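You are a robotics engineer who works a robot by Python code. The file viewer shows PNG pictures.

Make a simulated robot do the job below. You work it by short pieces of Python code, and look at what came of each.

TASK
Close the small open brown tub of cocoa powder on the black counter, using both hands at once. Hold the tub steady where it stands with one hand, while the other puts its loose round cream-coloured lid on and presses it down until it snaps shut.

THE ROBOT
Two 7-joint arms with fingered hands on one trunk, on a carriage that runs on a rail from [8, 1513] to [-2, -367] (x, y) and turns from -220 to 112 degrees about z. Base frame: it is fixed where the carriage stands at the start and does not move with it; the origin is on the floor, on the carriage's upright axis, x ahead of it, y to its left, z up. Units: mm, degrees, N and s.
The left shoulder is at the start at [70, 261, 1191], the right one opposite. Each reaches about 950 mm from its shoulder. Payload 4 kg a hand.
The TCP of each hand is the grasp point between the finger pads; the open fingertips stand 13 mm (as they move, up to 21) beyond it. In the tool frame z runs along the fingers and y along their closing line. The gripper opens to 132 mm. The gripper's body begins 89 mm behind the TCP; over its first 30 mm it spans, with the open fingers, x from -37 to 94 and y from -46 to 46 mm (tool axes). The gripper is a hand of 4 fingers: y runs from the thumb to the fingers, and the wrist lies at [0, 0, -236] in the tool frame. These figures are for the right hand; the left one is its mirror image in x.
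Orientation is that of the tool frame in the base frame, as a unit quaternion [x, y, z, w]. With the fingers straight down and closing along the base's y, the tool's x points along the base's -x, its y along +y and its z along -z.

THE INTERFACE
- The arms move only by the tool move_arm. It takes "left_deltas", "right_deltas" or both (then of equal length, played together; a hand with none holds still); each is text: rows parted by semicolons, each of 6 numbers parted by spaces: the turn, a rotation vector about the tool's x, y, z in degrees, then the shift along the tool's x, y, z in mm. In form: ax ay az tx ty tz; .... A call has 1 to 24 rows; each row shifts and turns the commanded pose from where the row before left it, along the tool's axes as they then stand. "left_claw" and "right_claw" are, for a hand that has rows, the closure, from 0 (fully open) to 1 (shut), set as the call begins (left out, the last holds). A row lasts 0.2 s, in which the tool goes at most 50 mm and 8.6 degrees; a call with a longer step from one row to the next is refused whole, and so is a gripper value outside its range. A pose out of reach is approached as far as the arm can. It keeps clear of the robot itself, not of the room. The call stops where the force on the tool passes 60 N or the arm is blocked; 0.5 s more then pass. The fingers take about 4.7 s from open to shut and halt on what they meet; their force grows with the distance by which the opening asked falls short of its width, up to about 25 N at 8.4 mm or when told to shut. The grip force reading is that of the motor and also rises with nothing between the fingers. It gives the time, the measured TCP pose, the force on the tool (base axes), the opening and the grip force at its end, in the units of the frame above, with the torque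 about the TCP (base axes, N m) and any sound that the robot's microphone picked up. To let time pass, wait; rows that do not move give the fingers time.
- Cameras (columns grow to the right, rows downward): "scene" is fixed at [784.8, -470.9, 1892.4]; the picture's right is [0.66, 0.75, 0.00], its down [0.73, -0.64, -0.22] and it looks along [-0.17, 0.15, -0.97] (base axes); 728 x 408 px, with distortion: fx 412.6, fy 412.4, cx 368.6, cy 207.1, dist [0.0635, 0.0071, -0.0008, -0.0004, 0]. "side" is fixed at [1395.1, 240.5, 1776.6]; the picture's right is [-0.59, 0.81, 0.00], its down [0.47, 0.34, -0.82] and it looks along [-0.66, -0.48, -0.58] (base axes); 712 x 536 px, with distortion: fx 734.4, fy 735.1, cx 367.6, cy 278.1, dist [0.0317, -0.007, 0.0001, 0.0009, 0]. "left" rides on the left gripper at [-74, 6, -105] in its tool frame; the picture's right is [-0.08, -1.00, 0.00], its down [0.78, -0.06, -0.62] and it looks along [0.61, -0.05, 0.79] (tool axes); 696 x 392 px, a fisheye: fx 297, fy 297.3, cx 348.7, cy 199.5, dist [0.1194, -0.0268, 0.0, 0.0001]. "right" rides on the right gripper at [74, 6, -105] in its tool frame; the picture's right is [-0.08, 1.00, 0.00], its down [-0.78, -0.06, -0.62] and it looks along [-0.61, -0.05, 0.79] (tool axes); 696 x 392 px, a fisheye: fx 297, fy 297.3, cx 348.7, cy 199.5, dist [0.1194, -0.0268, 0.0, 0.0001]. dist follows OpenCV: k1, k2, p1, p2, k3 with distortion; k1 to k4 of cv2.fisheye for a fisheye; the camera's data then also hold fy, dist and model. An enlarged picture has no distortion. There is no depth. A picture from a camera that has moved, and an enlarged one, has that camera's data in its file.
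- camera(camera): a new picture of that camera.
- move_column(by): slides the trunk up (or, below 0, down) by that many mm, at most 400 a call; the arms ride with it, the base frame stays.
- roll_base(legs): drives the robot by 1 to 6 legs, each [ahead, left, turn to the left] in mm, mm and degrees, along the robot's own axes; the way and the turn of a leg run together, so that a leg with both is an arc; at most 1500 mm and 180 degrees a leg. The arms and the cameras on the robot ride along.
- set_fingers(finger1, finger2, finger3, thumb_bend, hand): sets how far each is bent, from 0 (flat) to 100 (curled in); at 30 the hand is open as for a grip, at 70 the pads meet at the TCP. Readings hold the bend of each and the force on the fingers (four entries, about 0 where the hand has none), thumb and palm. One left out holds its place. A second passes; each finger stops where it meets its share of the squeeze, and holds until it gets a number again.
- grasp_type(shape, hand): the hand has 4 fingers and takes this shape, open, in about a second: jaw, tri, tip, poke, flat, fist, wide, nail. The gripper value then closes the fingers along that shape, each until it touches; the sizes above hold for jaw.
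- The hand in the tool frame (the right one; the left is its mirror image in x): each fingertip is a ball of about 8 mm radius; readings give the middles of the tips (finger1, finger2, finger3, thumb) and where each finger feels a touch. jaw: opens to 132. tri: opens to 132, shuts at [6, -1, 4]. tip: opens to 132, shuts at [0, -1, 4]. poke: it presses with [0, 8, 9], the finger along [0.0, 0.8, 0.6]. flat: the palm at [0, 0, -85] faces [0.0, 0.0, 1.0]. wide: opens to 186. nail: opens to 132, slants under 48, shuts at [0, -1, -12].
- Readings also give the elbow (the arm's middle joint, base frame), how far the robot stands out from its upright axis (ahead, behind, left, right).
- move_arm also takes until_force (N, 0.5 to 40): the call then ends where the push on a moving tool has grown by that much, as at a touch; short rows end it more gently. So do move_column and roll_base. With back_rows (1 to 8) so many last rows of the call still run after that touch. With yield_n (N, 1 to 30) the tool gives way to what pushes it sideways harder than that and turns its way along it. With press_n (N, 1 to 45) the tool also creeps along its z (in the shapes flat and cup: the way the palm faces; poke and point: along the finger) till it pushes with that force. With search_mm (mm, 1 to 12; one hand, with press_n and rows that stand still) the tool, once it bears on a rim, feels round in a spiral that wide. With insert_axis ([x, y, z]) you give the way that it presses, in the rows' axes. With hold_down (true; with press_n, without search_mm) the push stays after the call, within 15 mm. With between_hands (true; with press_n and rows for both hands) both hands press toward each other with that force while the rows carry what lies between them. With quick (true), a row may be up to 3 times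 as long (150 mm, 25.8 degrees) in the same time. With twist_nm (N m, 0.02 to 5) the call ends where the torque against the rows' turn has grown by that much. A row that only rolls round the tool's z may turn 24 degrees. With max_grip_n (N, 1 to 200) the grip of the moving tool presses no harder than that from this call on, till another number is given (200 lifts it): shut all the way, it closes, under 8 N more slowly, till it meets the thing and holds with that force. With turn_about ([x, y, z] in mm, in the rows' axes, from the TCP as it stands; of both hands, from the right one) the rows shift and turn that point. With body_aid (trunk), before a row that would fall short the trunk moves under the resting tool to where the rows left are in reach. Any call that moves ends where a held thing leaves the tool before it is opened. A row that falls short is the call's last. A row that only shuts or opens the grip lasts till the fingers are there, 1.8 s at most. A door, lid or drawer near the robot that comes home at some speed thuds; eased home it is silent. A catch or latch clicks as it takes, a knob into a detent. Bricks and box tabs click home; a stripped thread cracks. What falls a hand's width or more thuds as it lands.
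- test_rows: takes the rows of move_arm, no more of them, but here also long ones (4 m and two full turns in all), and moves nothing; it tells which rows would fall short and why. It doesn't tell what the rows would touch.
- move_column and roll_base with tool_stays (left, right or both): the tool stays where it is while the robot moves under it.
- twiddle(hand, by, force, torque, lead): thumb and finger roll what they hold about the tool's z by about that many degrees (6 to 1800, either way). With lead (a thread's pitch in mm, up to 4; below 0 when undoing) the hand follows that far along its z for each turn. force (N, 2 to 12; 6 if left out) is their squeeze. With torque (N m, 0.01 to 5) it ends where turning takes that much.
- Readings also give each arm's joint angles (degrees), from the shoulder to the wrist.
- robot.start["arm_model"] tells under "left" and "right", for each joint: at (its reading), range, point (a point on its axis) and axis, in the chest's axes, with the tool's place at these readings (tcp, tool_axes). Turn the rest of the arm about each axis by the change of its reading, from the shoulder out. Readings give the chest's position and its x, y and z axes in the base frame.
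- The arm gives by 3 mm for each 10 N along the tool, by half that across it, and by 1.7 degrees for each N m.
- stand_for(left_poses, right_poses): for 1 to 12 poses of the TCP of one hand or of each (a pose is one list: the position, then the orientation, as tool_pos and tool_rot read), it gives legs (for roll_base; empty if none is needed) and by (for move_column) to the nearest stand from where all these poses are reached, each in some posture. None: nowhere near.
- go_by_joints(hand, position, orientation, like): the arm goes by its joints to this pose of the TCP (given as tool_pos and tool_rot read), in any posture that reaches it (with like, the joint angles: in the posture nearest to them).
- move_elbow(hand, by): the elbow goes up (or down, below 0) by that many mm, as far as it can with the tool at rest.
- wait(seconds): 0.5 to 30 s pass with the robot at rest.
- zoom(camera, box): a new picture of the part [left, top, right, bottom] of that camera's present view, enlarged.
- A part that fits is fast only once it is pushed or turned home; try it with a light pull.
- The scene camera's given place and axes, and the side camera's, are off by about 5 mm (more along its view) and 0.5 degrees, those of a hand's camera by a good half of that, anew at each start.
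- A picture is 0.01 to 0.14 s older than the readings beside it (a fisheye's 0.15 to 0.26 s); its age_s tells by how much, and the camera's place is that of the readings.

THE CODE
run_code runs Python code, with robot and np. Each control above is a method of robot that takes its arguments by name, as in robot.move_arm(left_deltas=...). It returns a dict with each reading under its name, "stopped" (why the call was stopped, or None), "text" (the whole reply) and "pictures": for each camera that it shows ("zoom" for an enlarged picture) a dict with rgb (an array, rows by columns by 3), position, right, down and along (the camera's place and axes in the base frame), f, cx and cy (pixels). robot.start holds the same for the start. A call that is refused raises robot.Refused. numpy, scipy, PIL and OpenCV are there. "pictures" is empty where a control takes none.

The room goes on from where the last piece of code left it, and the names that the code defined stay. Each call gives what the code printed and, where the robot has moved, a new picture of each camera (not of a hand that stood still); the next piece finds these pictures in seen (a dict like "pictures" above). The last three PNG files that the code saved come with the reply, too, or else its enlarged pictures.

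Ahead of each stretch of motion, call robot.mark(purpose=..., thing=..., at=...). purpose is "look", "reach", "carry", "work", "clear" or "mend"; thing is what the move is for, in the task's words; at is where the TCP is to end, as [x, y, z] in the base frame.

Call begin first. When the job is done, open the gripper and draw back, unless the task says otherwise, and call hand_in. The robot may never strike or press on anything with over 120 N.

Request:
begin()

```text
The code runs in /workdir/runs/start0.
clock: 0.0
left_tool_pos: [544.9, -16.4, 1162.6]
left_tool_rot: [0.0, 1.0, 0.0, 0.001]
left_wrist_force: [-0.1, 0.4, 0.0]
left_wrist_torque: [-0.01, 0.01, 0.01]
left_width: 131.5
left_gripper_force: 0.0
left_shape: jaw
left_bend: [30.0, 30.0, 30.0, 30.0]
left_finger forces: [0.0, 0.0, 0.0, 0.0, 0.0, 0.0]
left_fingertips: [[-22.7, 73.7, 4.5], [-0.2, 74.0, 4.4], [23.6, 73.8, 5.0], [0.1, -76.4, 3.9]]
left_joint angles: [101.8, 6.3, -72.9, 66.5, -86.2, 111.4, -27.2]
left_elbow: [434.6, 272.9, 1279.2]
right_tool_pos: [324.7, -357.0, 1149.3]
right_tool_rot: [0.0, 1.0, 0.0, 0.0]
right_wrist_force: [-0.2, -0.3, 0.2]
right_wrist_torque: [-0.02, 0.0, -0.01]
right_width: 131.6
right_gripper_force: 0.1
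right_shape: jaw
right_bend: [30.0, 30.0, 30.0, 30.0]
right_finger forces: [0.1, 0.0, 0.0, 0.0, 0.0, 0.0]
right_fingertips: [[22.7, 73.8, 5.1], [0.5, 73.8, 4.6], [-23.0, 73.5, 4.6], [0.9, -75.6, 4.3]]
right_joint angles: [4.8, 117.2, 15.0, 124.8, -56.6, 89.7, 127.2]
right_elbow: [83.6, -588.4, 1369.0]
trunk travel left (down, up): [-669.0, 271.0]
robot x, y, heading: [-0.8, -1.2, -0.1]
stands out: [654.0, 218.0, 1723.0, 673.0]
chest position: [-0.9, 0.5, 1191.1]
chest axes: [[1.0, 0.0, 0.0], [0.0, 1.0, 0.0], [0.0, 0.0, 1.0]]
at 0 s; pictures: scene, right, left, side
```

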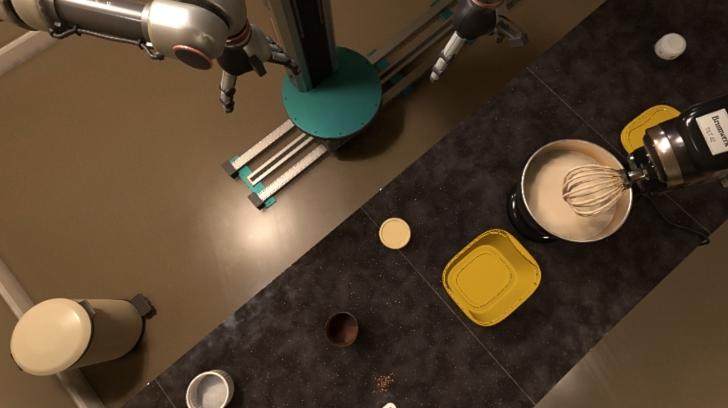

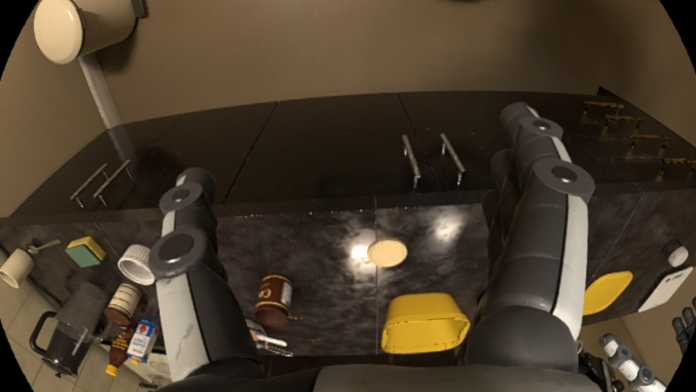

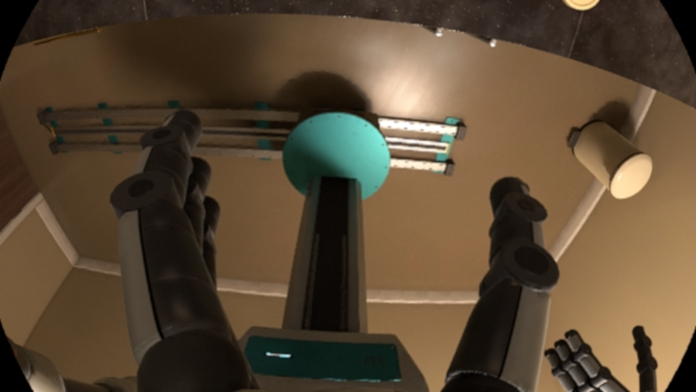

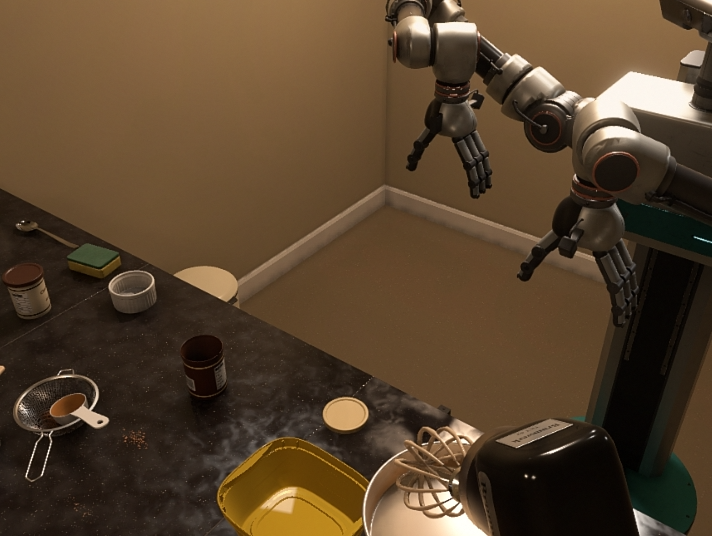

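```python
from PIL import Image
import json
print({k:(v if k not in ('pictures','text') else None) for k,v in robot.start.items()})
for k,v in robot.start['pictures'].items(): print(k,{a:b for a,b in v.items() if a!='rgb'})
Z={}
def zoom(cam,box,name):
    r=robot.zoom(camera=cam,box=box); p=r['pictures']['zoom']; Z[name]=p
    Image.fromarray(p['rgb']).save(name+'.png'); print(name,p['rgb'].shape,{a:b for a,b in p.items() if a!='rgb'}); return p
zoom('scene',[310,297,375,362],'sc_tub');zoom('side',[158,322,250,414],'si_tub');zoom('right',[235,260,315,340],'r_tub')
```

```text
{'stopped': None, 'text': None, 'clock': 0.0, 'left_tool_pos': [544.9, -16.4, 1162.6], 'left_tool_rot': [0.0, 1.0, 0.0, 0.001], 'left_wrist_force': [-0.1, 0.4, 0.0], 'left_wrist_torque': [-0.01, 0.01, 0.01], 'left_width': 131.5, 'left_gripper_force': 0.0, 'left_shape': 'jaw', 'left_bend': [30.0, 30.0, 30.0, 30.0], 'left_finger forces': [0.0, 0.0, 0.0, 0.0, 0.0, 0.0], 'left_fingertips': [[-22.7, 73.7, 4.5], [-0.2, 74.0, 4.4], [23.6, 73.8, 5.0], [0.1, -76.4, 3.9]], 'left_joint angles': [101.8, 6.3, -72.9, 66.5, -86.2, 111.4, -27.2], 'left_elbow': [434.6, 272.9, 1279.2], 'right_tool_pos': [324.7, -357.0, 1149.3], 'right_tool_rot': [0.0, 1.0, 0.0, 0.0], 'right_wrist_force': [-0.2, -0.3, 0.2], 'right_wrist_torque': [-0.02, 0.0, -0.01], 'right_width': 131.6, 'right_gripper_force': 0.1, 'right_shape': 'jaw', 'right_bend': [30.0, 30.0, 30.0, 30.0], 'right_finger forces': [0.1, 0.0, 0.0, 0.0, 0.0, 0.0], 'right_fingertips': [[22.7, 73.8, 5.1], [0.5, 73.8, 4.6], [-23.0, 73.5, 4.6], [0.9, -75.6, 4.3]], 'right_joint angles': [4.8, 117.2, 15.0, 124.8, -56.6, 89.7, 127.2], 'right_elbow': [83.6, -588.4, 1369.0], 'trunk travel left (down, up)': [-669.0, 271.0], 'robot x, y, heading': [-0.8, -1.2, -0.1], 'stands out':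 [654.0, 218.0, 1723.0, 673.0], 'chest position': [-0.9, 0.5, 1191.1], 'chest axes': [[1.0, 0.0, 0.0], [0.0, 1.0, 0.0], [0.0, 0.0, 1.0]], 'pictures': None, 'arm_model': {'left': {'at': [101.84, 6.28, -72.9, 66.52, -86.16, 111.36, -27.25], 'range': [[-66.0, 170.0], [-23.0, 147.0], [-147.0, 147.0], [2.0, 144.0], [-164.0, 164.0], [-115.0, 115.0], [-172.0, 172.0]], 'point': [[70.0, 187.9, 0.0], [70.0, 261.0, 0.0], [178.7, 273.2, 22.8], [433.8, 272.0, 85.7], [506.3, 199.4, 126.3], [544.5, -16.2, 208.1], [544.6, -16.2, 153.1]], 'axis': [[0.0, -1.0, 0.0], [-0.2052, 0.0, 0.9787], [-0.9728, -0.1093, -0.204], [0.2276, -0.2922, -0.9289], [-0.4261, 0.8278, -0.3648], [0.8888, 0.4582, 0.0016], [-0.0018, -0.0002, 1.0]], 'slides': [False, False, False, False, False, False, False], 'tcp': [544.9, -16.2, -28.2], 'tool_axes': [[-1.0, -0.0005, -0.0018], [-0.0005, 1.0, 0.0002], [0.0018, 0.0002, -1.0]]}, 'right': {'at': [4.8, 117.18, 14.95, 124.77, -56.58, 89.68, 127.15], 'range': [[-66.0, 170.0], [-23.0, 147.0], [-147.0, 147.0], [2.0, 144.0], [-164.0, 164.0], [-115.0, 115.0], [-172.0, 172.0]], 'point': [[70.0, -188.0, 0.0], [70.0, -261.1, 0.0], [65.7, -360.5, 50.9], [85.3, -588.8, 179.3], [185.5, -545.7, 196.0], [325.4, -358.4, 194.8], [325.4, -358.4, 139.8]], 'axis': [[0.0, -1.0, 0.0], [-0.9965, 0.0, -0.0836], [-0.0382, -0.8896, 0.4552], [-0.329, 0.4413, 0.8349], [0.7969, 0.6041, -0.0053], [-0.6041, 0.7969, 0.0003], [0.0, 0.0004, -1.0]], 'slides': [False, False, False, False, False, False, False], 'tcp': [325.4, -358.3, -41.5], 'tool_axes': [[-1.0, -0.0002, 0.0], [-0.0002, 1.0, 0.0004], [0.0, 0.0004, -1.0]]}}}
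scene {'position': array([ 784.8, -470.9, 1892.4]), 'right': array([0.6579, 0.7531, 0.    ]), 'down': array([ 0.7342, -0.6415, -0.2224]), 'along': array([-0.1675,  0.1463, -0.975 ]), 'f': 412.6, 'cx': 368.6, 'cy': 207.1, 'fy': 412.4, 'dist': array([ 0.0635,  0.0071, -0.0008, -0.0004,  0.    ]), 'model': 'radial', 'age_s': 0.065}
right {'position': array([ 251.2, -353.4, 1254.6]), 'right': array([0.0792, 0.9969, 0.0014]), 'down': array([ 0.785 , -0.0631,  0.6163]), 'along': array([ 0.6144, -0.0478, -0.7875]), 'f': 297.0, 'cx': 348.7, 'cy': 199.5, 'fy': 297.3, 'dist': array([ 1.194e-01, -2.680e-02,  0.000e+00,  1.000e-04]), 'model': 'fisheye', 'age_s': 0.234}
left {'position': array([ 618.6,   -9.9, 1268.5]), 'right': array([ 0.0775, -0.997 ,  0.0016]), 'down': array([-0.7863, -0.0602,  0.6149]), 'along': array([-0.613 , -0.0489, -0.7886]), 'f': 297.0, 'cx': 348.7, 'cy': 199.5, 'fy': 297.3, 'dist': array([ 1.194e-01, -2.680e-02,  0.000e+00,  1.000e-04]), 'model': 'fisheye', 'age_s': 0.246}
side {'position': array([1395.1,  240.5, 1776.6]), 'right': array([-0.5883,  0.8086,  0.    ]), 'down': array([ 0.467 ,  0.3398, -0.8164]), 'along': array([-0.6601, -0.4803, -0.5775]), 'f': 734.4, 'cx': 367.6, 'cy': 278.1, 'fy': 735.1, 'dist': array([ 0.0317, -0.007 ,  0.0001,  0.0009,  0.    ]), 'model': 'radial', 'age_s': 0.087}
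sc_tub (409, 728, 3) {'position': array([ 784.8, -470.9, 1892.4]), 'right': array([0.6579, 0.7531, 0.    ]), 'down': array([ 0.7342, -0.6415, -0.2224]), 'along': array([-0.1675,  0.1463, -0.975 ]), 'f': 2630.3, 'cx': 529.5, 'cy': -571.4, 'age_s': 0.065}
si_tub (539, 712, 3) {'position': array([1395.1,  240.5, 1776.6]), 'right': array([-0.5883,  0.8086,  0.    ]), 'down': array([ 0.467 ,  0.3398, -0.8164]), 'along': array([-0.6601, -0.4803, -0.5775]), 'f': 4312.7, 'cx': 1315.3, 'cy': -257.1, 'age_s': 0.087}
r_tub (696, 696, 3) {'position': array([ 251.2, -353.4, 1254.6]), 'right': array([0.0792, 0.9969, 0.0014]), 'down': array([ 0.785 , -0.0631,  0.6163]), 'along': array([ 0.6144, -0.0478, -0.7875]), 'f': 2247.9, 'cx': 946.4, 'cy': -463.1, 'age_s': 0.234}
at 0 s; pictures: sc_tub.png, si_tub.png, r_tub.png
```

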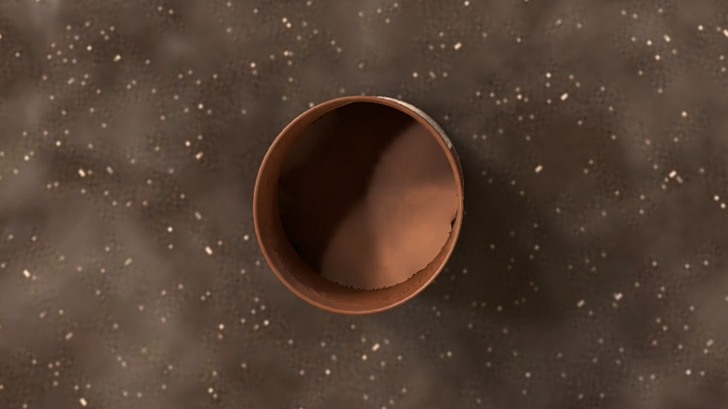

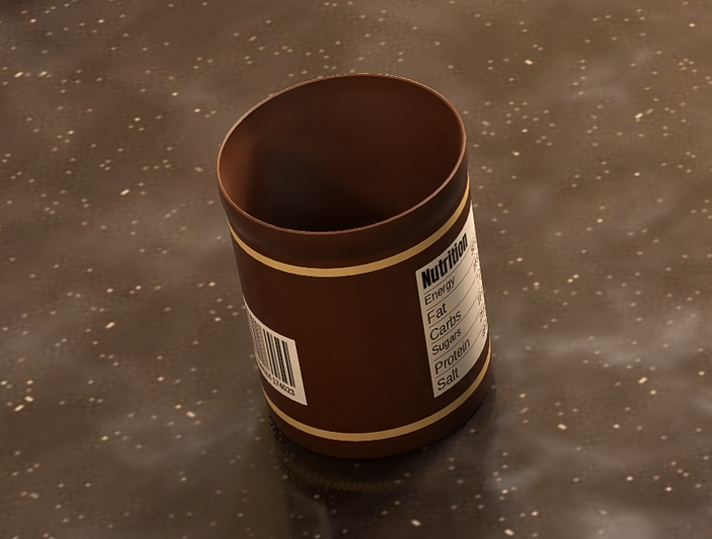

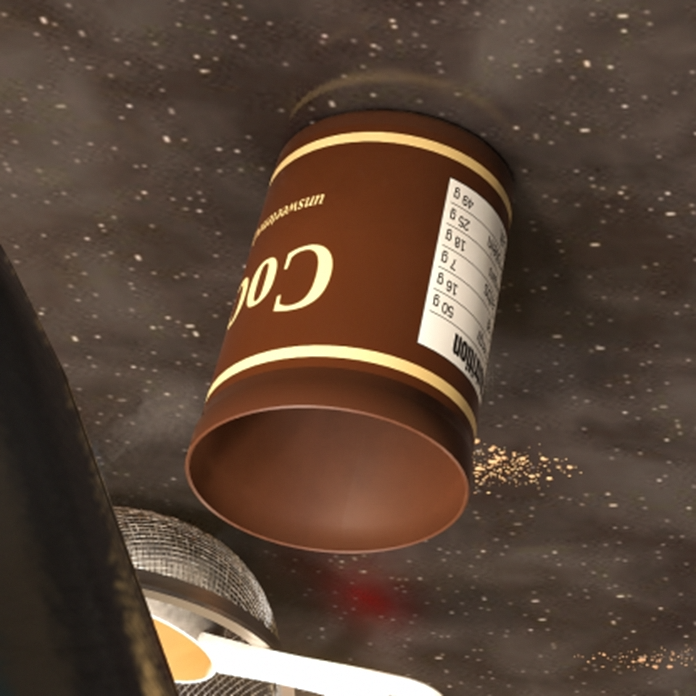

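```python
zoom('scene',[362,201,427,266],'sc_lid');zoom('side',[300,369,392,461],'si_lid');zoom('right',[355,220,420,285],'r_lid')
```

```text
sc_lid (409, 728, 3) {'position': array([ 784.8, -470.9, 1892.4]), 'right': array([0.6579, 0.7531, 0.    ]), 'down': array([ 0.7342, -0.6415, -0.2224]), 'along': array([-0.1675,  0.1463, -0.975 ]), 'f': 2597.9, 'cx': 201.1, 'cy': 38.1, 'age_s': 0.065}
si_lid (539, 712, 3) {'position': array([1395.1,  240.5, 1776.6]), 'right': array([-0.5883,  0.8086,  0.    ]), 'down': array([ 0.467 ,  0.3398, -0.8164]), 'along': array([-0.6601, -0.4803, -0.5775]), 'f': 4320.4, 'cx': 482.9, 'cy': -534.0, 'age_s': 0.087}
r_lid (696, 696, 3) {'position': array([ 251.2, -353.4, 1254.6]), 'right': array([0.0792, 0.9969, 0.0014]), 'down': array([ 0.785 , -0.0631,  0.6163]), 'along': array([ 0.6144, -0.0478, -0.7875]), 'f': 2596.4, 'cx': -1.3, 'cy': -126.6, 'age_s': 0.234}
at 0 s; pictures: sc_lid.png, si_lid.png, r_lid.png
```

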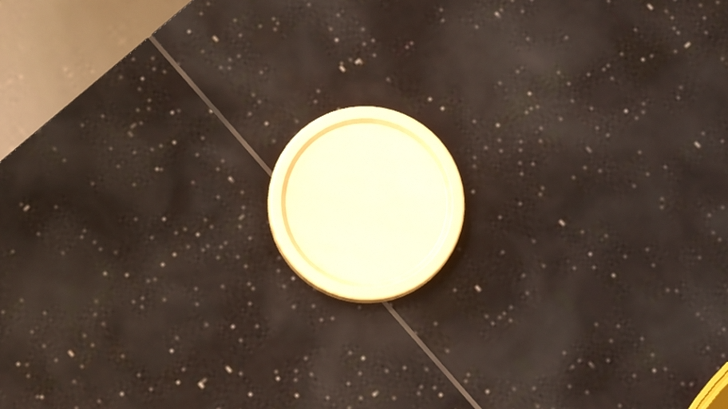

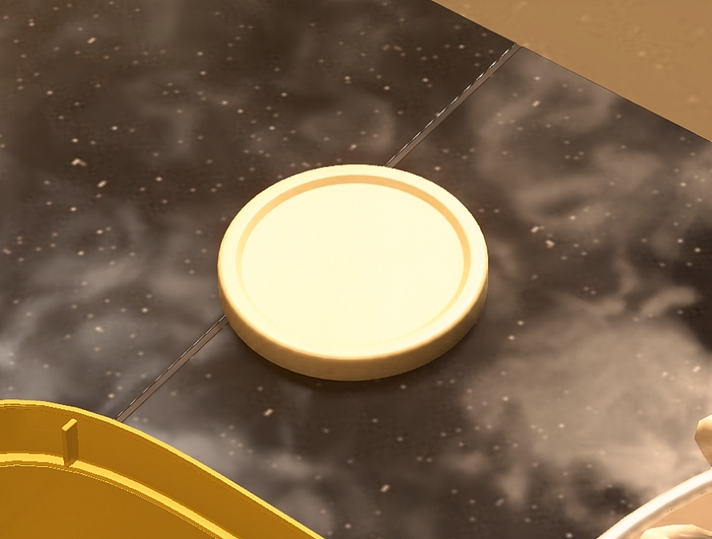

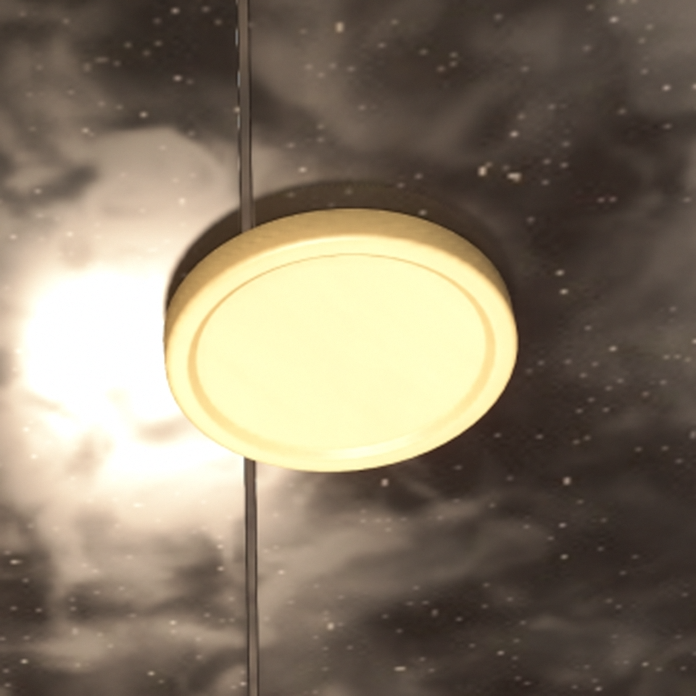

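```python
import cv2
from scipy.optimize import least_squares
from scipy.spatial.transform import Rotation as R, Slerp
np.set_printoptions(precision=2,suppress=True,linewidth=160)
def ray(p,u,v):
    d=p['along']+p['right']*(u-p['cx'])/p['f']+p['down']*(v-p['cy'])/p.get('fy',p['f']); return d/np.linalg.norm(d)
def rayd(p,u,v):
    if 'dist' not in p: return ray(p,u,v)
    K=np.array([[p['f'],0,p['cx']],[0,p['fy'],p['cy']],[0,0,1]])
    pt=np.array([[[u,v]]],float)
    q=(cv2.fisheye.undistortPoints(pt,K,np.array(p['dist'])) if p['model']=='fisheye' else cv2.undistortPoints(pt,K,np.array(p['dist'])))[0,0]
    d=p['along']+p['right']*q[0]+p['down']*q[1]; return d/np.linalg.norm(d)
def atz(p,u,v,z):
    d=rayd(p,u,v); return p['position']+d*(z-p['position'][2])/d[2]
def proj(p,X):
    X=np.atleast_2d(X)-p['position']; c=np.stack([X@p['right'],X@p['down'],X@p['along']],1)
    if 'dist' in p:
        K=np.array([[p['f'],0,p['cx']],[0,p['fy'],p['cy']],[0,0,1]])
        if p['model']=='fisheye': return cv2.fisheye.projectPoints(c[None].astype(float),np.zeros(3),np.zeros(3),K,np.array(p['dist']))[0][0]
        return cv2.projectPoints(c.astype(float),np.zeros(3),np.zeros(3),K,np.array(p['dist']))[0][:,0]
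    return np.stack([p['cx']+p['f']*c[:,0]/c[:,2],p['cy']+p['f']*c[:,1]/c[:,2]],1)
def tri(obs):
    A=np.zeros((3,3));b=np.zeros(3)
    for p,u,v in obs:
        d=rayd(p,u,v);M=np.eye(3)-np.outer(d,d);A+=M;b+=M@p['position']
    X=np.linalg.solve(A,b)
    return X,[np.linalg.norm(np.cross(X-p['position'],rayd(p,u,v))) for p,u,v in obs]
print('tub rim',tri([(Z['sc_tub'],357.5,205),(Z['si_tub'],342,153),(Z['r_tub'],328,479)]))
print('lid top',tri([(Z['sc_lid'],366,202),(Z['si_lid'],353,262),(Z['r_lid'],341,353)]))
for z in (880,890,900,910,920,930):
    print(z,[atz(Z[n],u,v,z)[:2] for n,u,v in [('sc_lid',366,202),('si_lid',353,262),('r_lid',341,353)]])
print('edge seam',tri([(Z['sc_lid'],151,36),(Z['si_lid'],519,44)]))
```

```text
tub rim (array([ 787.51, -555.22,  948.36]), [np.float64(2.971944647273388), np.float64(2.3635864829256787), np.float64(1.79746729982567)])
lid top (array([ 699.97, -311.79,  864.3 ]), [np.float64(2.3497574110660193), np.float64(1.9643349885752313), np.float64(1.7372787159818346)])
880 [array([ 703.5 , -313.64]), array([ 709.8 , -303.94]), array([ 679.4 , -313.37])]
890 [array([ 704.31, -315.19]), array([ 717.44, -297.86]), array([ 667.97, -314.44])]
900 [array([ 705.11, -316.75]), array([ 725.08, -291.79]), array([ 656.54, -315.51])]
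910 [array([ 705.91, -318.3 ]), array([ 732.73, -285.72]), array([ 645.11, -316.57])]
920 [array([ 706.72, -319.85]), array([ 740.37, -279.65]), array([ 633.68, -317.64])]
930 [array([ 707.52, -321.41]), array([ 748.01, -273.57]), array([ 622.25, -318.71])]
edge seam (array([ 592.96, -330.4 ,  861.49]), [np.float64(0.8619922268240832), np.float64(0.8619922268241489)])
at 0 s; pictures: none, as the robot has not moved
```

```python
from scipy.ndimage import map_coordinates, gaussian_filter
def circ(c,r,n=180,a0=0,a1=360):
    a=np.radians(np.linspace(a0,a1,n)); return np.stack([c[0]+r*np.cos(a),c[1]+r*np.sin(a),np.full(n,c[2])],1)
def overlay(p,curves,name,scale=2,crop=None):
    im=cv2.resize(p['rgb'],None,fx=scale,fy=scale,interpolation=cv2.INTER_CUBIC).copy()
    cols=[(0,255,0),(0,160,255),(255,0,255),(255,0,0),(0,255,255)]
    for i,c in enumerate(curves):
        for u,v in proj(p,c):
            if abs(u)<5000 and abs(v)<5000: cv2.circle(im,(int(round((u+.5)*scale-.5)),int(round((v+.5)*scale-.5))),1,cols[i%5],-1)
    if crop: im=im[crop[1]*scale:crop[3]*scale,crop[0]*scale:crop[2]*scale]
    Image.fromarray(im).save(name+'.png')
def cdist(p,pts,c,r):
    # pixel distance of the points from the projected circle
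    P=proj(p,circ(c,r,1441)); out=[]
    for q in np.array(pts,float):
        i=np.argmin(((P[:-1]-q)**2).sum(1)); t=P[i+1]-P[i]; t/=np.linalg.norm(t); out.append(t[0]*(q-P[i])[1]-t[1]*(q-P[i])[0])
    return np.array(out)
# per camera fits with the rim height fixed
rim={'sc_tub':[(253,205),(462,205),(360,96),(357,314)],'si_tub':[(217,168),(467,138),(360,73),(320,234)],'r_tub':[(186,466),(471,490),(312,404),(345,553)]}
for n,pts in rim.items():
    s=least_squares(lambda x:cdist(Z[n],pts,[x[0],x[1],948.4],x[2]),[787,-555,36],diff_step=1e-4); print(n,s.x,s.fun)
    if n!='sc_tub':
        b={'si_tub':[(360,458),(300,445),(450,432)],'r_tub':[(385,110),(330,116),(470,130)]}[n]
        s2=least_squares(lambda x:cdist(Z[n],b,[s.x[0],s.x[1],x[0]],s.x[2]),[855.],diff_step=1e-4); print(' bottom',s2.x,s2.fun)
        overlay(Z[n],[circ([*s.x[:2],948.4],s.x[2]),circ([*s.x[:2],s2.x[0]],s.x[2])],'o_'+n)
top={'sc_lid':[(268,200),(464,203),(366,106),(297,133),(435,134)],'si_lid':[(218,265),(488,260),(354,164),(258,194),(450,193)],'r_lid':[(165,355),(518,342),(330,472),(215,440),(465,425)]}
for n,pts in top.items():
    s=least_squares(lambda x:cdist(Z[n],pts,[x[0],x[1],864.3],x[2]),[700,-312,39],diff_step=1e-4); print(n,s.x,s.fun)
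    if n!='sc_lid':
        b={'si_lid':[(345,380)],'r_lid':[(355,208)]}[n]
        s2=least_squares(lambda x:cdist(Z[n],b,[s.x[0],s.x[1],x[0]],s.x[2]),[855.],diff_step=1e-4); print(' bottom',s2.x,s2.fun)
        overlay(Z[n],[circ([*s.x[:2],864.3],s.x[2]),circ([*s.x[:2],s2.x[0]],s.x[2])],'o_'+n)
```

```text
sc_tub [ 790.2  -554.39   36.09] [-0.13 -0.13  0.13  0.13]
si_tub [ 784.04 -556.84   36.04] [ 0.    0.   -0.01 -0.  ]
 bottom [859.6] [ 0.55 -0.11 -0.49]
r_tub [ 785.23 -554.77   36.17] [-0.12 -0.12  0.22  0.23]
 bottom [859.05] [-0.47 -0.82  1.23]
sc_lid [ 702.26 -311.1    39.24] [ 0.1  -0.21 -0.28 -0.02  0.42]
si_lid [ 697.09 -314.     39.15] [-0.14  0.2   0.18  0.17 -0.4 ]
 bottom [856.36] [0.]
r_lid [ 698.35 -311.83   39.22] [-0.2   0.9   2.5  -0.6  -2.46]
 bottom [856.88] [0.]
at 0 s; pictures: o_r_tub.png, o_si_lid.png, o_r_lid.png
```

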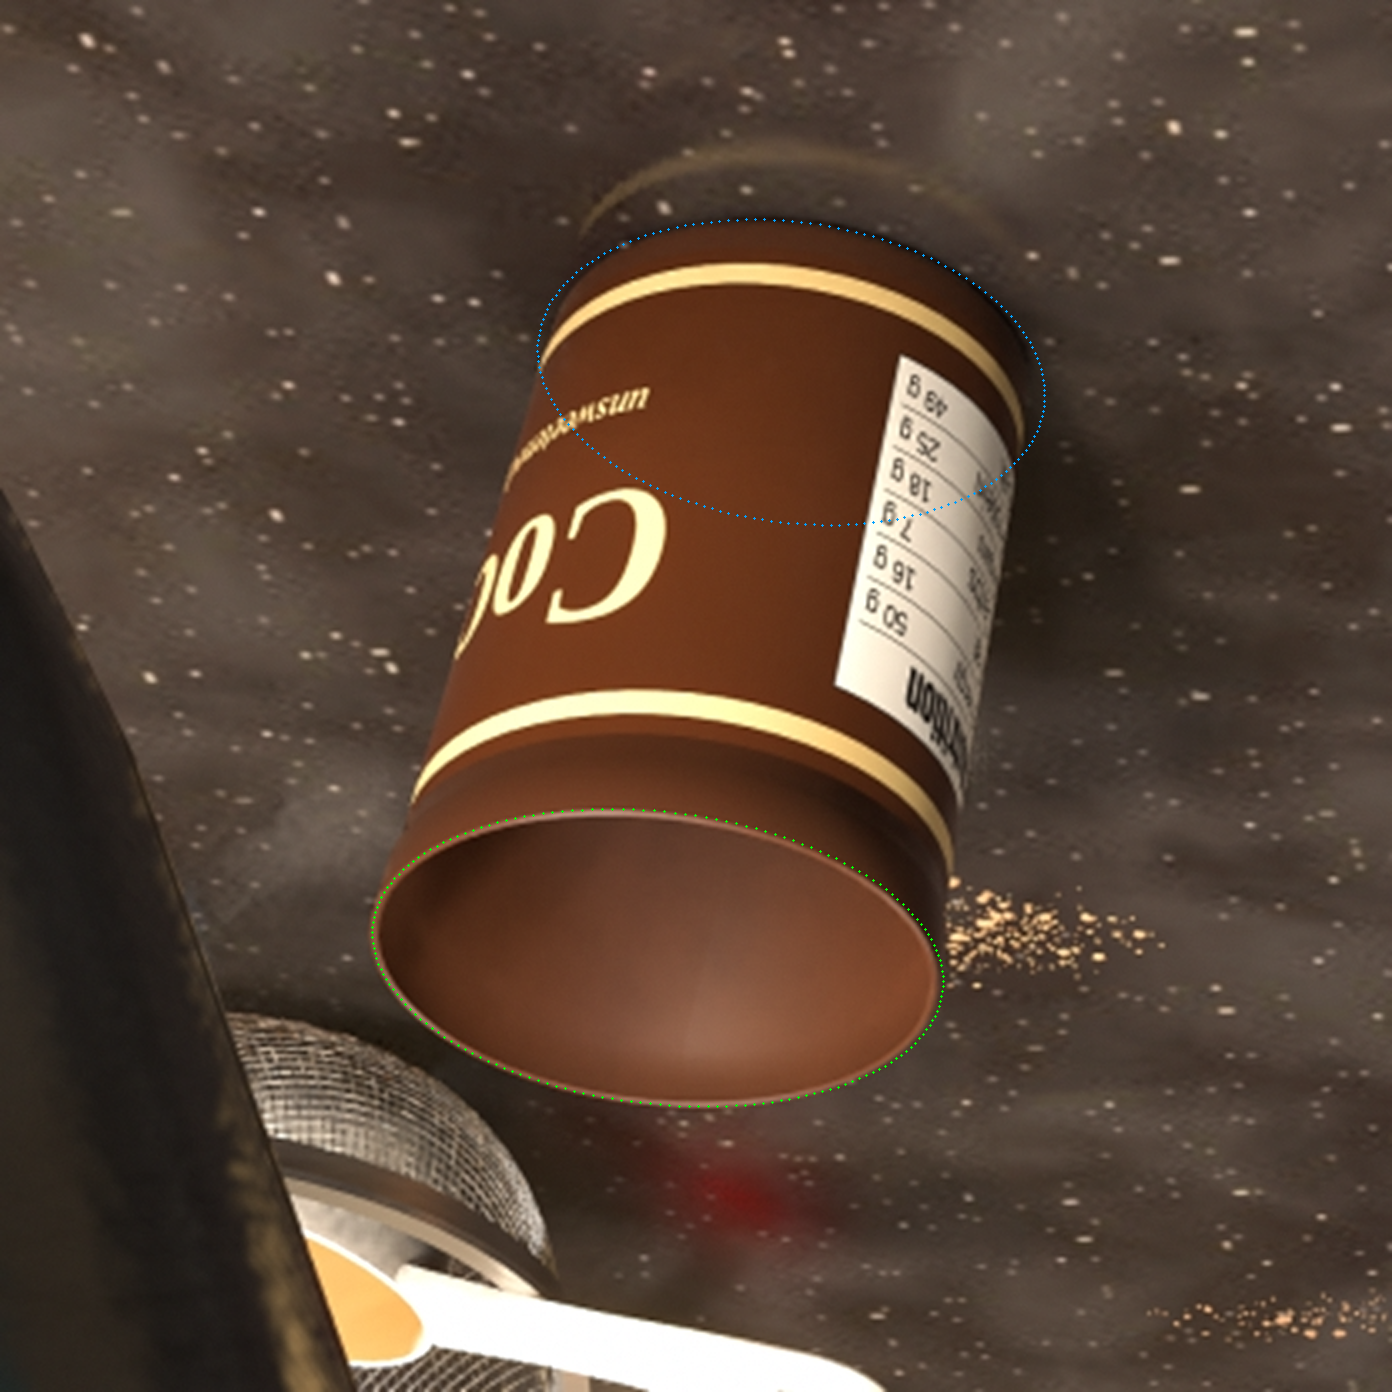

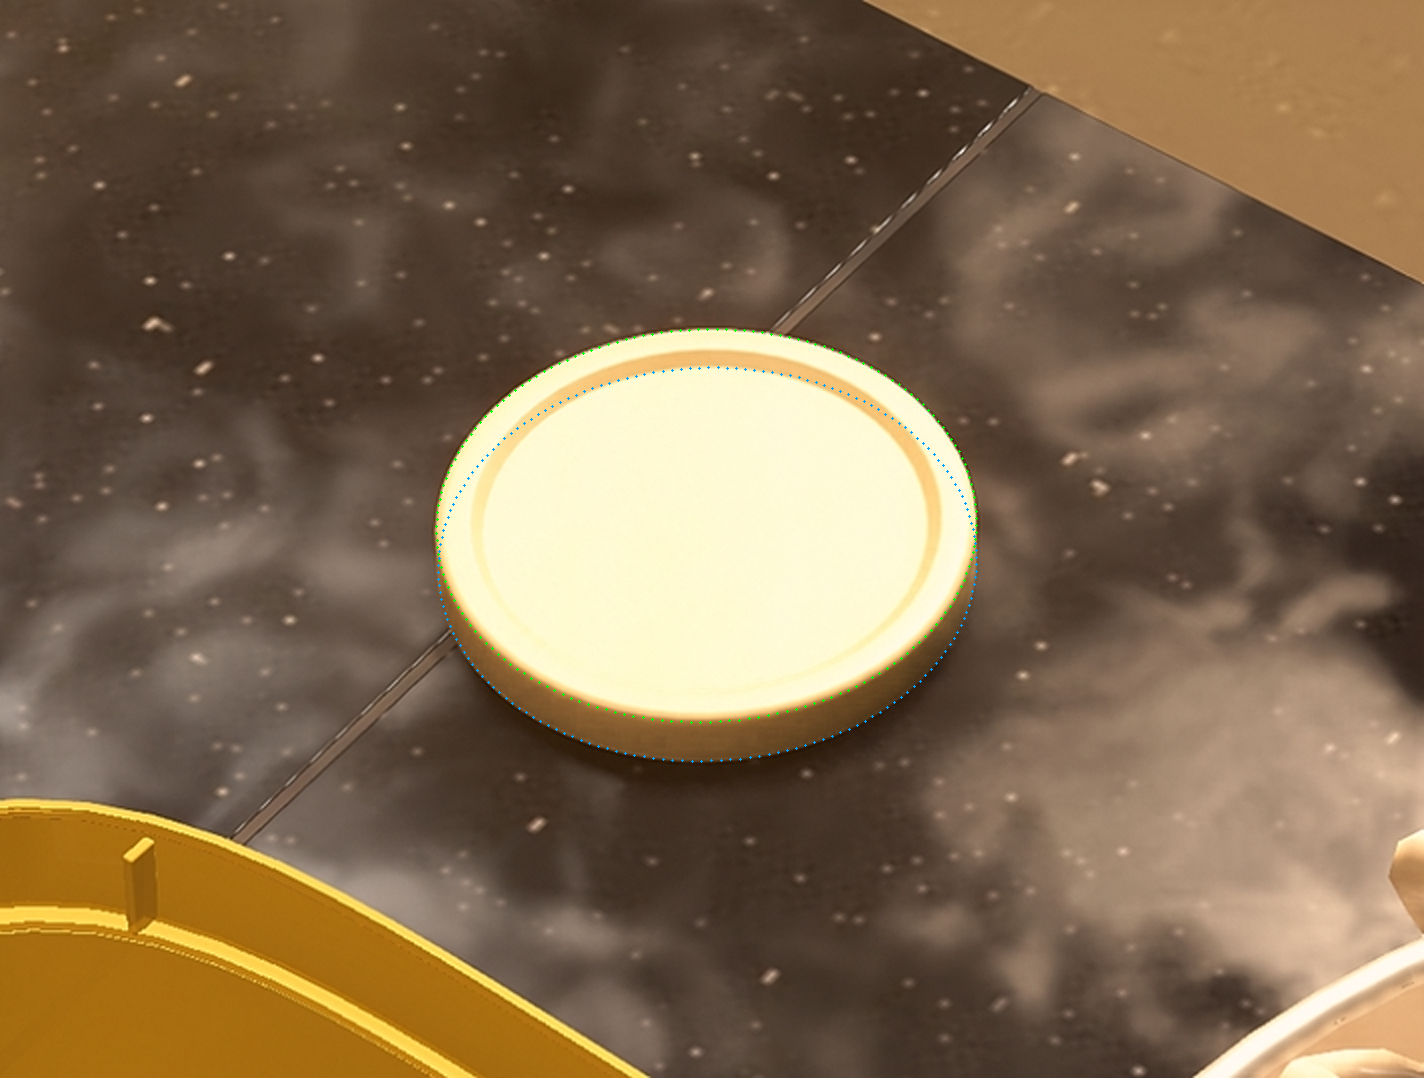

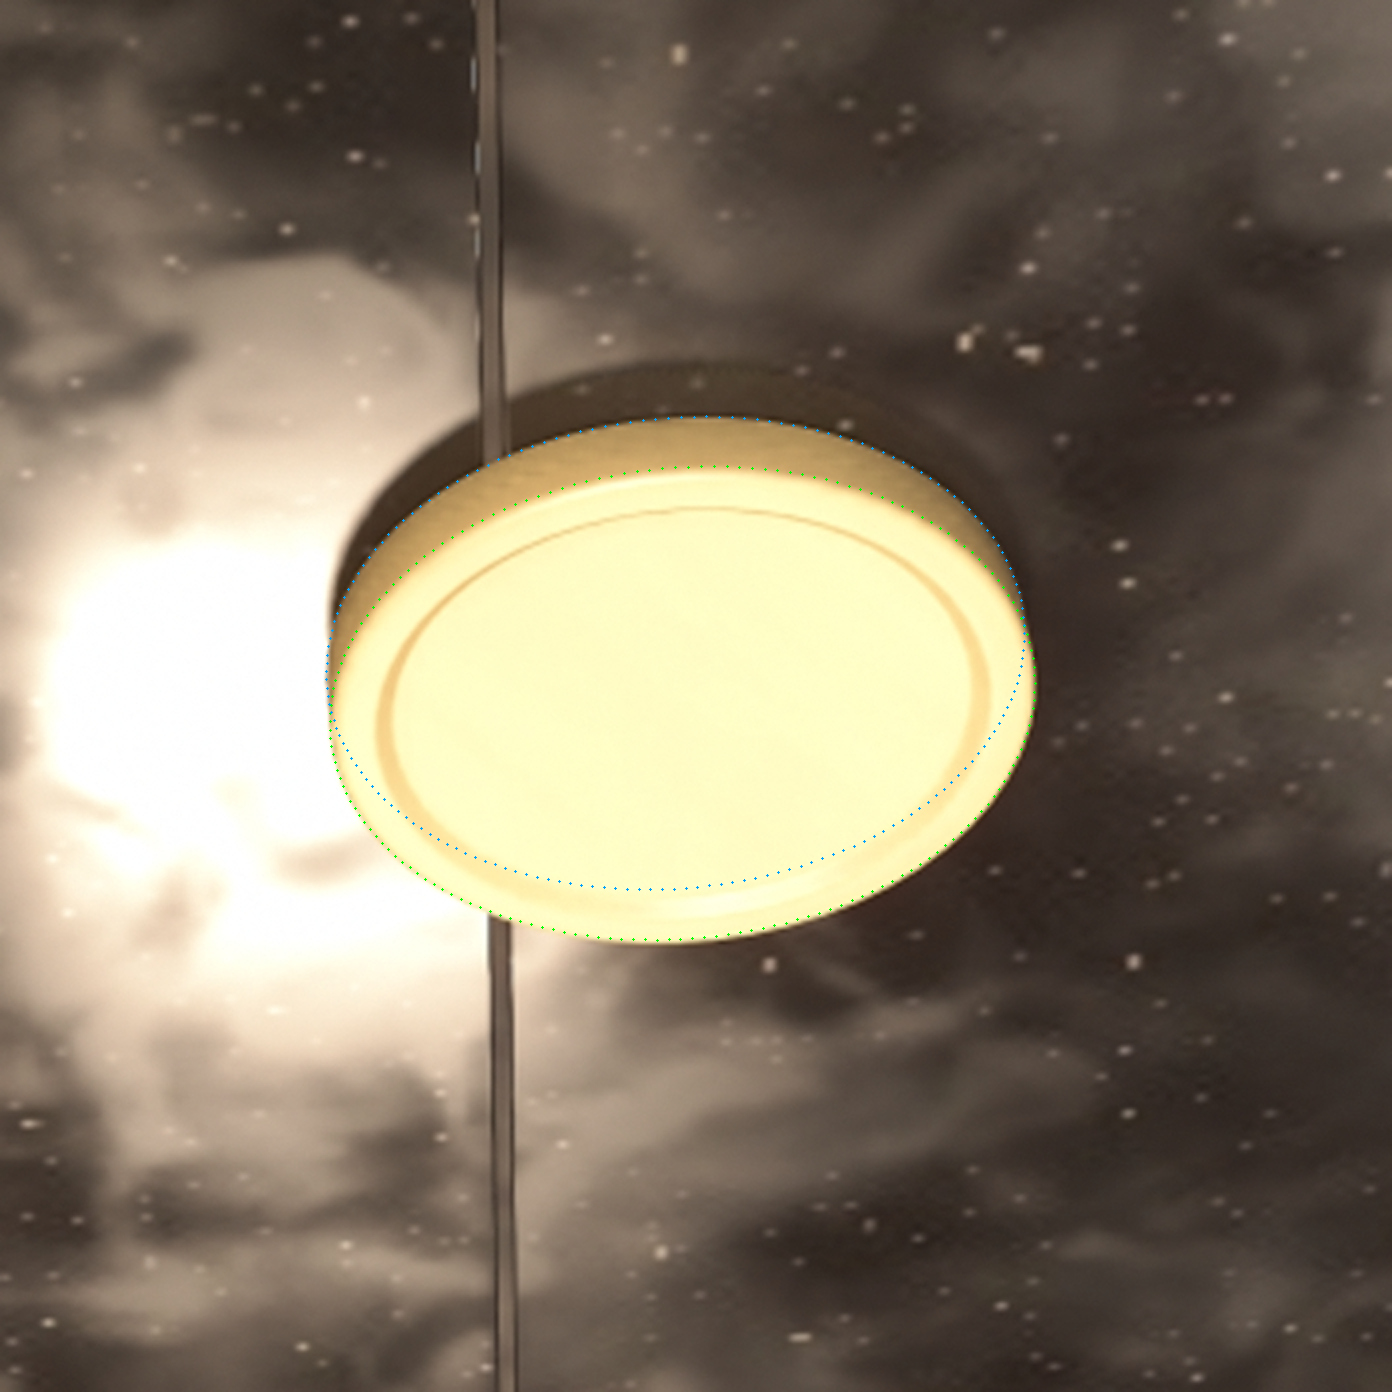

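```python
AM=robot.start['arm_model']
def fk(h,q):
    m=AM[h]; Rm=np.eye(3); t=np.zeros(3); pts=[]
    for i in range(7):
        a=np.array(m['axis'][i]);a=a/np.linalg.norm(a);p=np.array(m['point'][i])
        pts.append(Rm@p+t)
        Ri=R.from_rotvec(a*np.radians(q[i]-m['at'][i])).as_matrix()
        t=t+Rm@(p-Ri@p); Rm=Rm@Ri
    return Rm@np.array(m['tcp'])+t, Rm@np.array(m['tool_axes']).T, np.array(pts)
def ik(h,P,Rt,chest,head,q0,w=0.02):
    Rc=R.from_euler('z',head,degrees=True).as_matrix(); Pc=Rc.T@(np.array(P)-chest); Rtc=Rc.T@Rt
    rg=np.array(AM[h]['range'])
    def f(q):
        p,r,_=fk(h,q); return np.r_[p-Pc,R.from_matrix(r@Rtc.T).as_rotvec()*300,w*(q-q0)]
    s=least_squares(f,np.clip(q0,rg[:,0]+2,rg[:,1]-2),bounds=(rg[:,0]+1,rg[:,1]-1))
    return s.x,np.linalg.norm(s.fun[:6]),(fk(h,s.x)[2]@Rc.T+chest)
def Rdown(yaw): return R.from_euler('z',yaw,degrees=True).as_matrix()@np.diag([-1.,1,-1])
def Rside(yaw,pitch):
    # right hand, camera on top, fingers ahead, pitched down
    B=np.array([[0,0,1.],[0,-1,0],[1,0,0]]).T
    return R.from_euler('z',yaw,degrees=True).as_matrix()@R.from_euler('y',pitch,degrees=True).as_matrix()@B
def pose(P,Rm): return [float(v) for v in P]+[float(v) for v in R.from_matrix(Rm).as_quat()]
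TUB=np.array([787.,-555.]); LID=np.array([699.5,-312.]); ZC=856.5
for pitch in (10,15,20):
    Rr=Rside(0,pitch); Pr=np.r_[TUB,ZC+42]-Rr[:,2]*10
    print(pitch,Pr,robot.stand_for(left_poses=[pose([*LID,ZC+21],Rdown(0)),pose([*TUB,995],Rdown(0)),pose([*TUB,960],Rdown(0))],right_poses=[pose(Pr,Rr),pose(Pr-Rr[:,2]*90,Rr)])['text'])
Rr=Rside(0,15); Pr=np.r_[TUB,ZC+42]-Rr[:,2]*10
for head in (-36,-40,-44):
  for zc in (1191,1140,1090):
    ch=np.array([-2,-367,zc])
    a=ik('left',[*TUB,1000],Rdown(0),ch,head,np.array(AM['left']['at']))
    b=ik('right',Pr,Rr,ch,head,np.array([70,0,0,40,0,0,0.]))
    print(head,zc,'L',a[0],round(a[1],1),'R',b[0],round(b[1],1))
S=robot.start['pictures']
print('bin',tri([(S['scene'],50,336),(S['right'],58,28),(S['left'],630,175)]))
print('room corner',atz(S['side'],386,200,0),atz(S['side'],240,305,0),atz(S['side'],600,292,0))
print('ramekin',tri([(S['scene'],210,391),(S['side'],131,283)]))
print('yellow near corner',tri([(S['scene'],443,275),(S['side'],222,487)]),atz(S['scene'],468,247,930),atz(S['scene'],495,230,930))
print('sieve',atz(S['side'],56,402,890))
print('counter edge',atz(S['scene'],130,400,ZC),atz(S['scene'],360,207,ZC),atz(S['scene'],600,5,ZC))
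```

```text
10 [ 777.15 -555.    900.24] legs: None
by: None
15 [ 777.34 -555.    901.09] legs: None
by: None
20 [ 777.6  -555.    901.92] legs: None
by: None
-36 1191 L [ 91.65  23.01 -81.07  29.04 -97.64  95.97 -48.26] 0.0 R [ 52.65 -22.   -73.69  35.47 -30.59 -20.34 171.  ] 10.0
-36 1140 L [ 96.17  21.34 -81.19  25.51 -97.52  99.94 -50.05] 0.0 R [ 55.42 -22.   -72.75  41.2  -20.49 -25.67 161.61] 0.1
-36 1090 L [100.92  17.95 -81.78  18.29 -97.76 103.49 -53.84] 0.0 R [ 56.5  -22.   -67.29  48.84 -11.96 -32.18 148.57] 0.1
-40 1191 L [ 90.82  31.99 -80.31  38.6  -97.5   96.84 -43.79] 0.0 R [ 55.39 -22.   -82.94  39.03 -21.61 -21.24 171.  ] 30.0
-40 1140 L [ 95.41  30.67 -80.33  35.9  -97.38 101.04 -45.1 ] 0.0 R [ 61.34 -22.   -87.23  42.2  -13.32 -25.1  171.  ] 16.5
-40 1090 L [100.15  28.27 -80.74  30.93 -97.52 104.89 -47.6 ] 0.0 R [ 68.01 -22.   -91.09  45.41  -4.56 -28.76 171.  ] 6.6
-44 1191 L [ 90.06  40.13 -79.61  46.06 -97.23  97.52 -40.55] 0.0 R [ 57.09 -22.   -88.72  42.95 -16.56 -21.36 171.  ] 51.8
-44 1140 L [ 94.79  38.94 -79.53  43.73 -97.22 101.99 -41.62] 0.0 R [ 62.97 -22.   -91.69  46.25  -9.32 -24.66 171.  ] 40.1
-44 1090 L [ 99.66  36.85 -79.85  39.6  -97.44 106.1  -43.62] 0.0 R [ 69.35 -22.   -94.17  49.43  -1.85 -27.66 171.  ] 31.7
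bin (array([  134.87, -1375.43,   330.61]), [np.float64(0.578567958247396), np.float64(8.984952673583326), np.float64(9.322450314065074)])
room corner [-1227.19 -1555.46     0.  ] [ -187.01 -1538.85     0.  ] [-1112.27  -415.84     0.  ]
ramekin (array([ 699.62, -853.69,  911.3 ]), [np.float64(1.459457428659904), np.float64(1.459457428660023)])
yellow near corner (array([ 899.2 , -326.7 ,  890.69]), [np.float64(53.33232964502867), np.float64(53.332329645028835)]) [ 843.9  -214.78  930.  ] [ 856.44 -139.24  930.  ]
sieve [ 981.2  -708.61  890.  ]
counter edge [  589.42 -1014.9    856.5 ] [ 592.07 -331.97  856.5 ] [596.37 550.9  856.5 ]
at 0 s; pictures: scene, side
```

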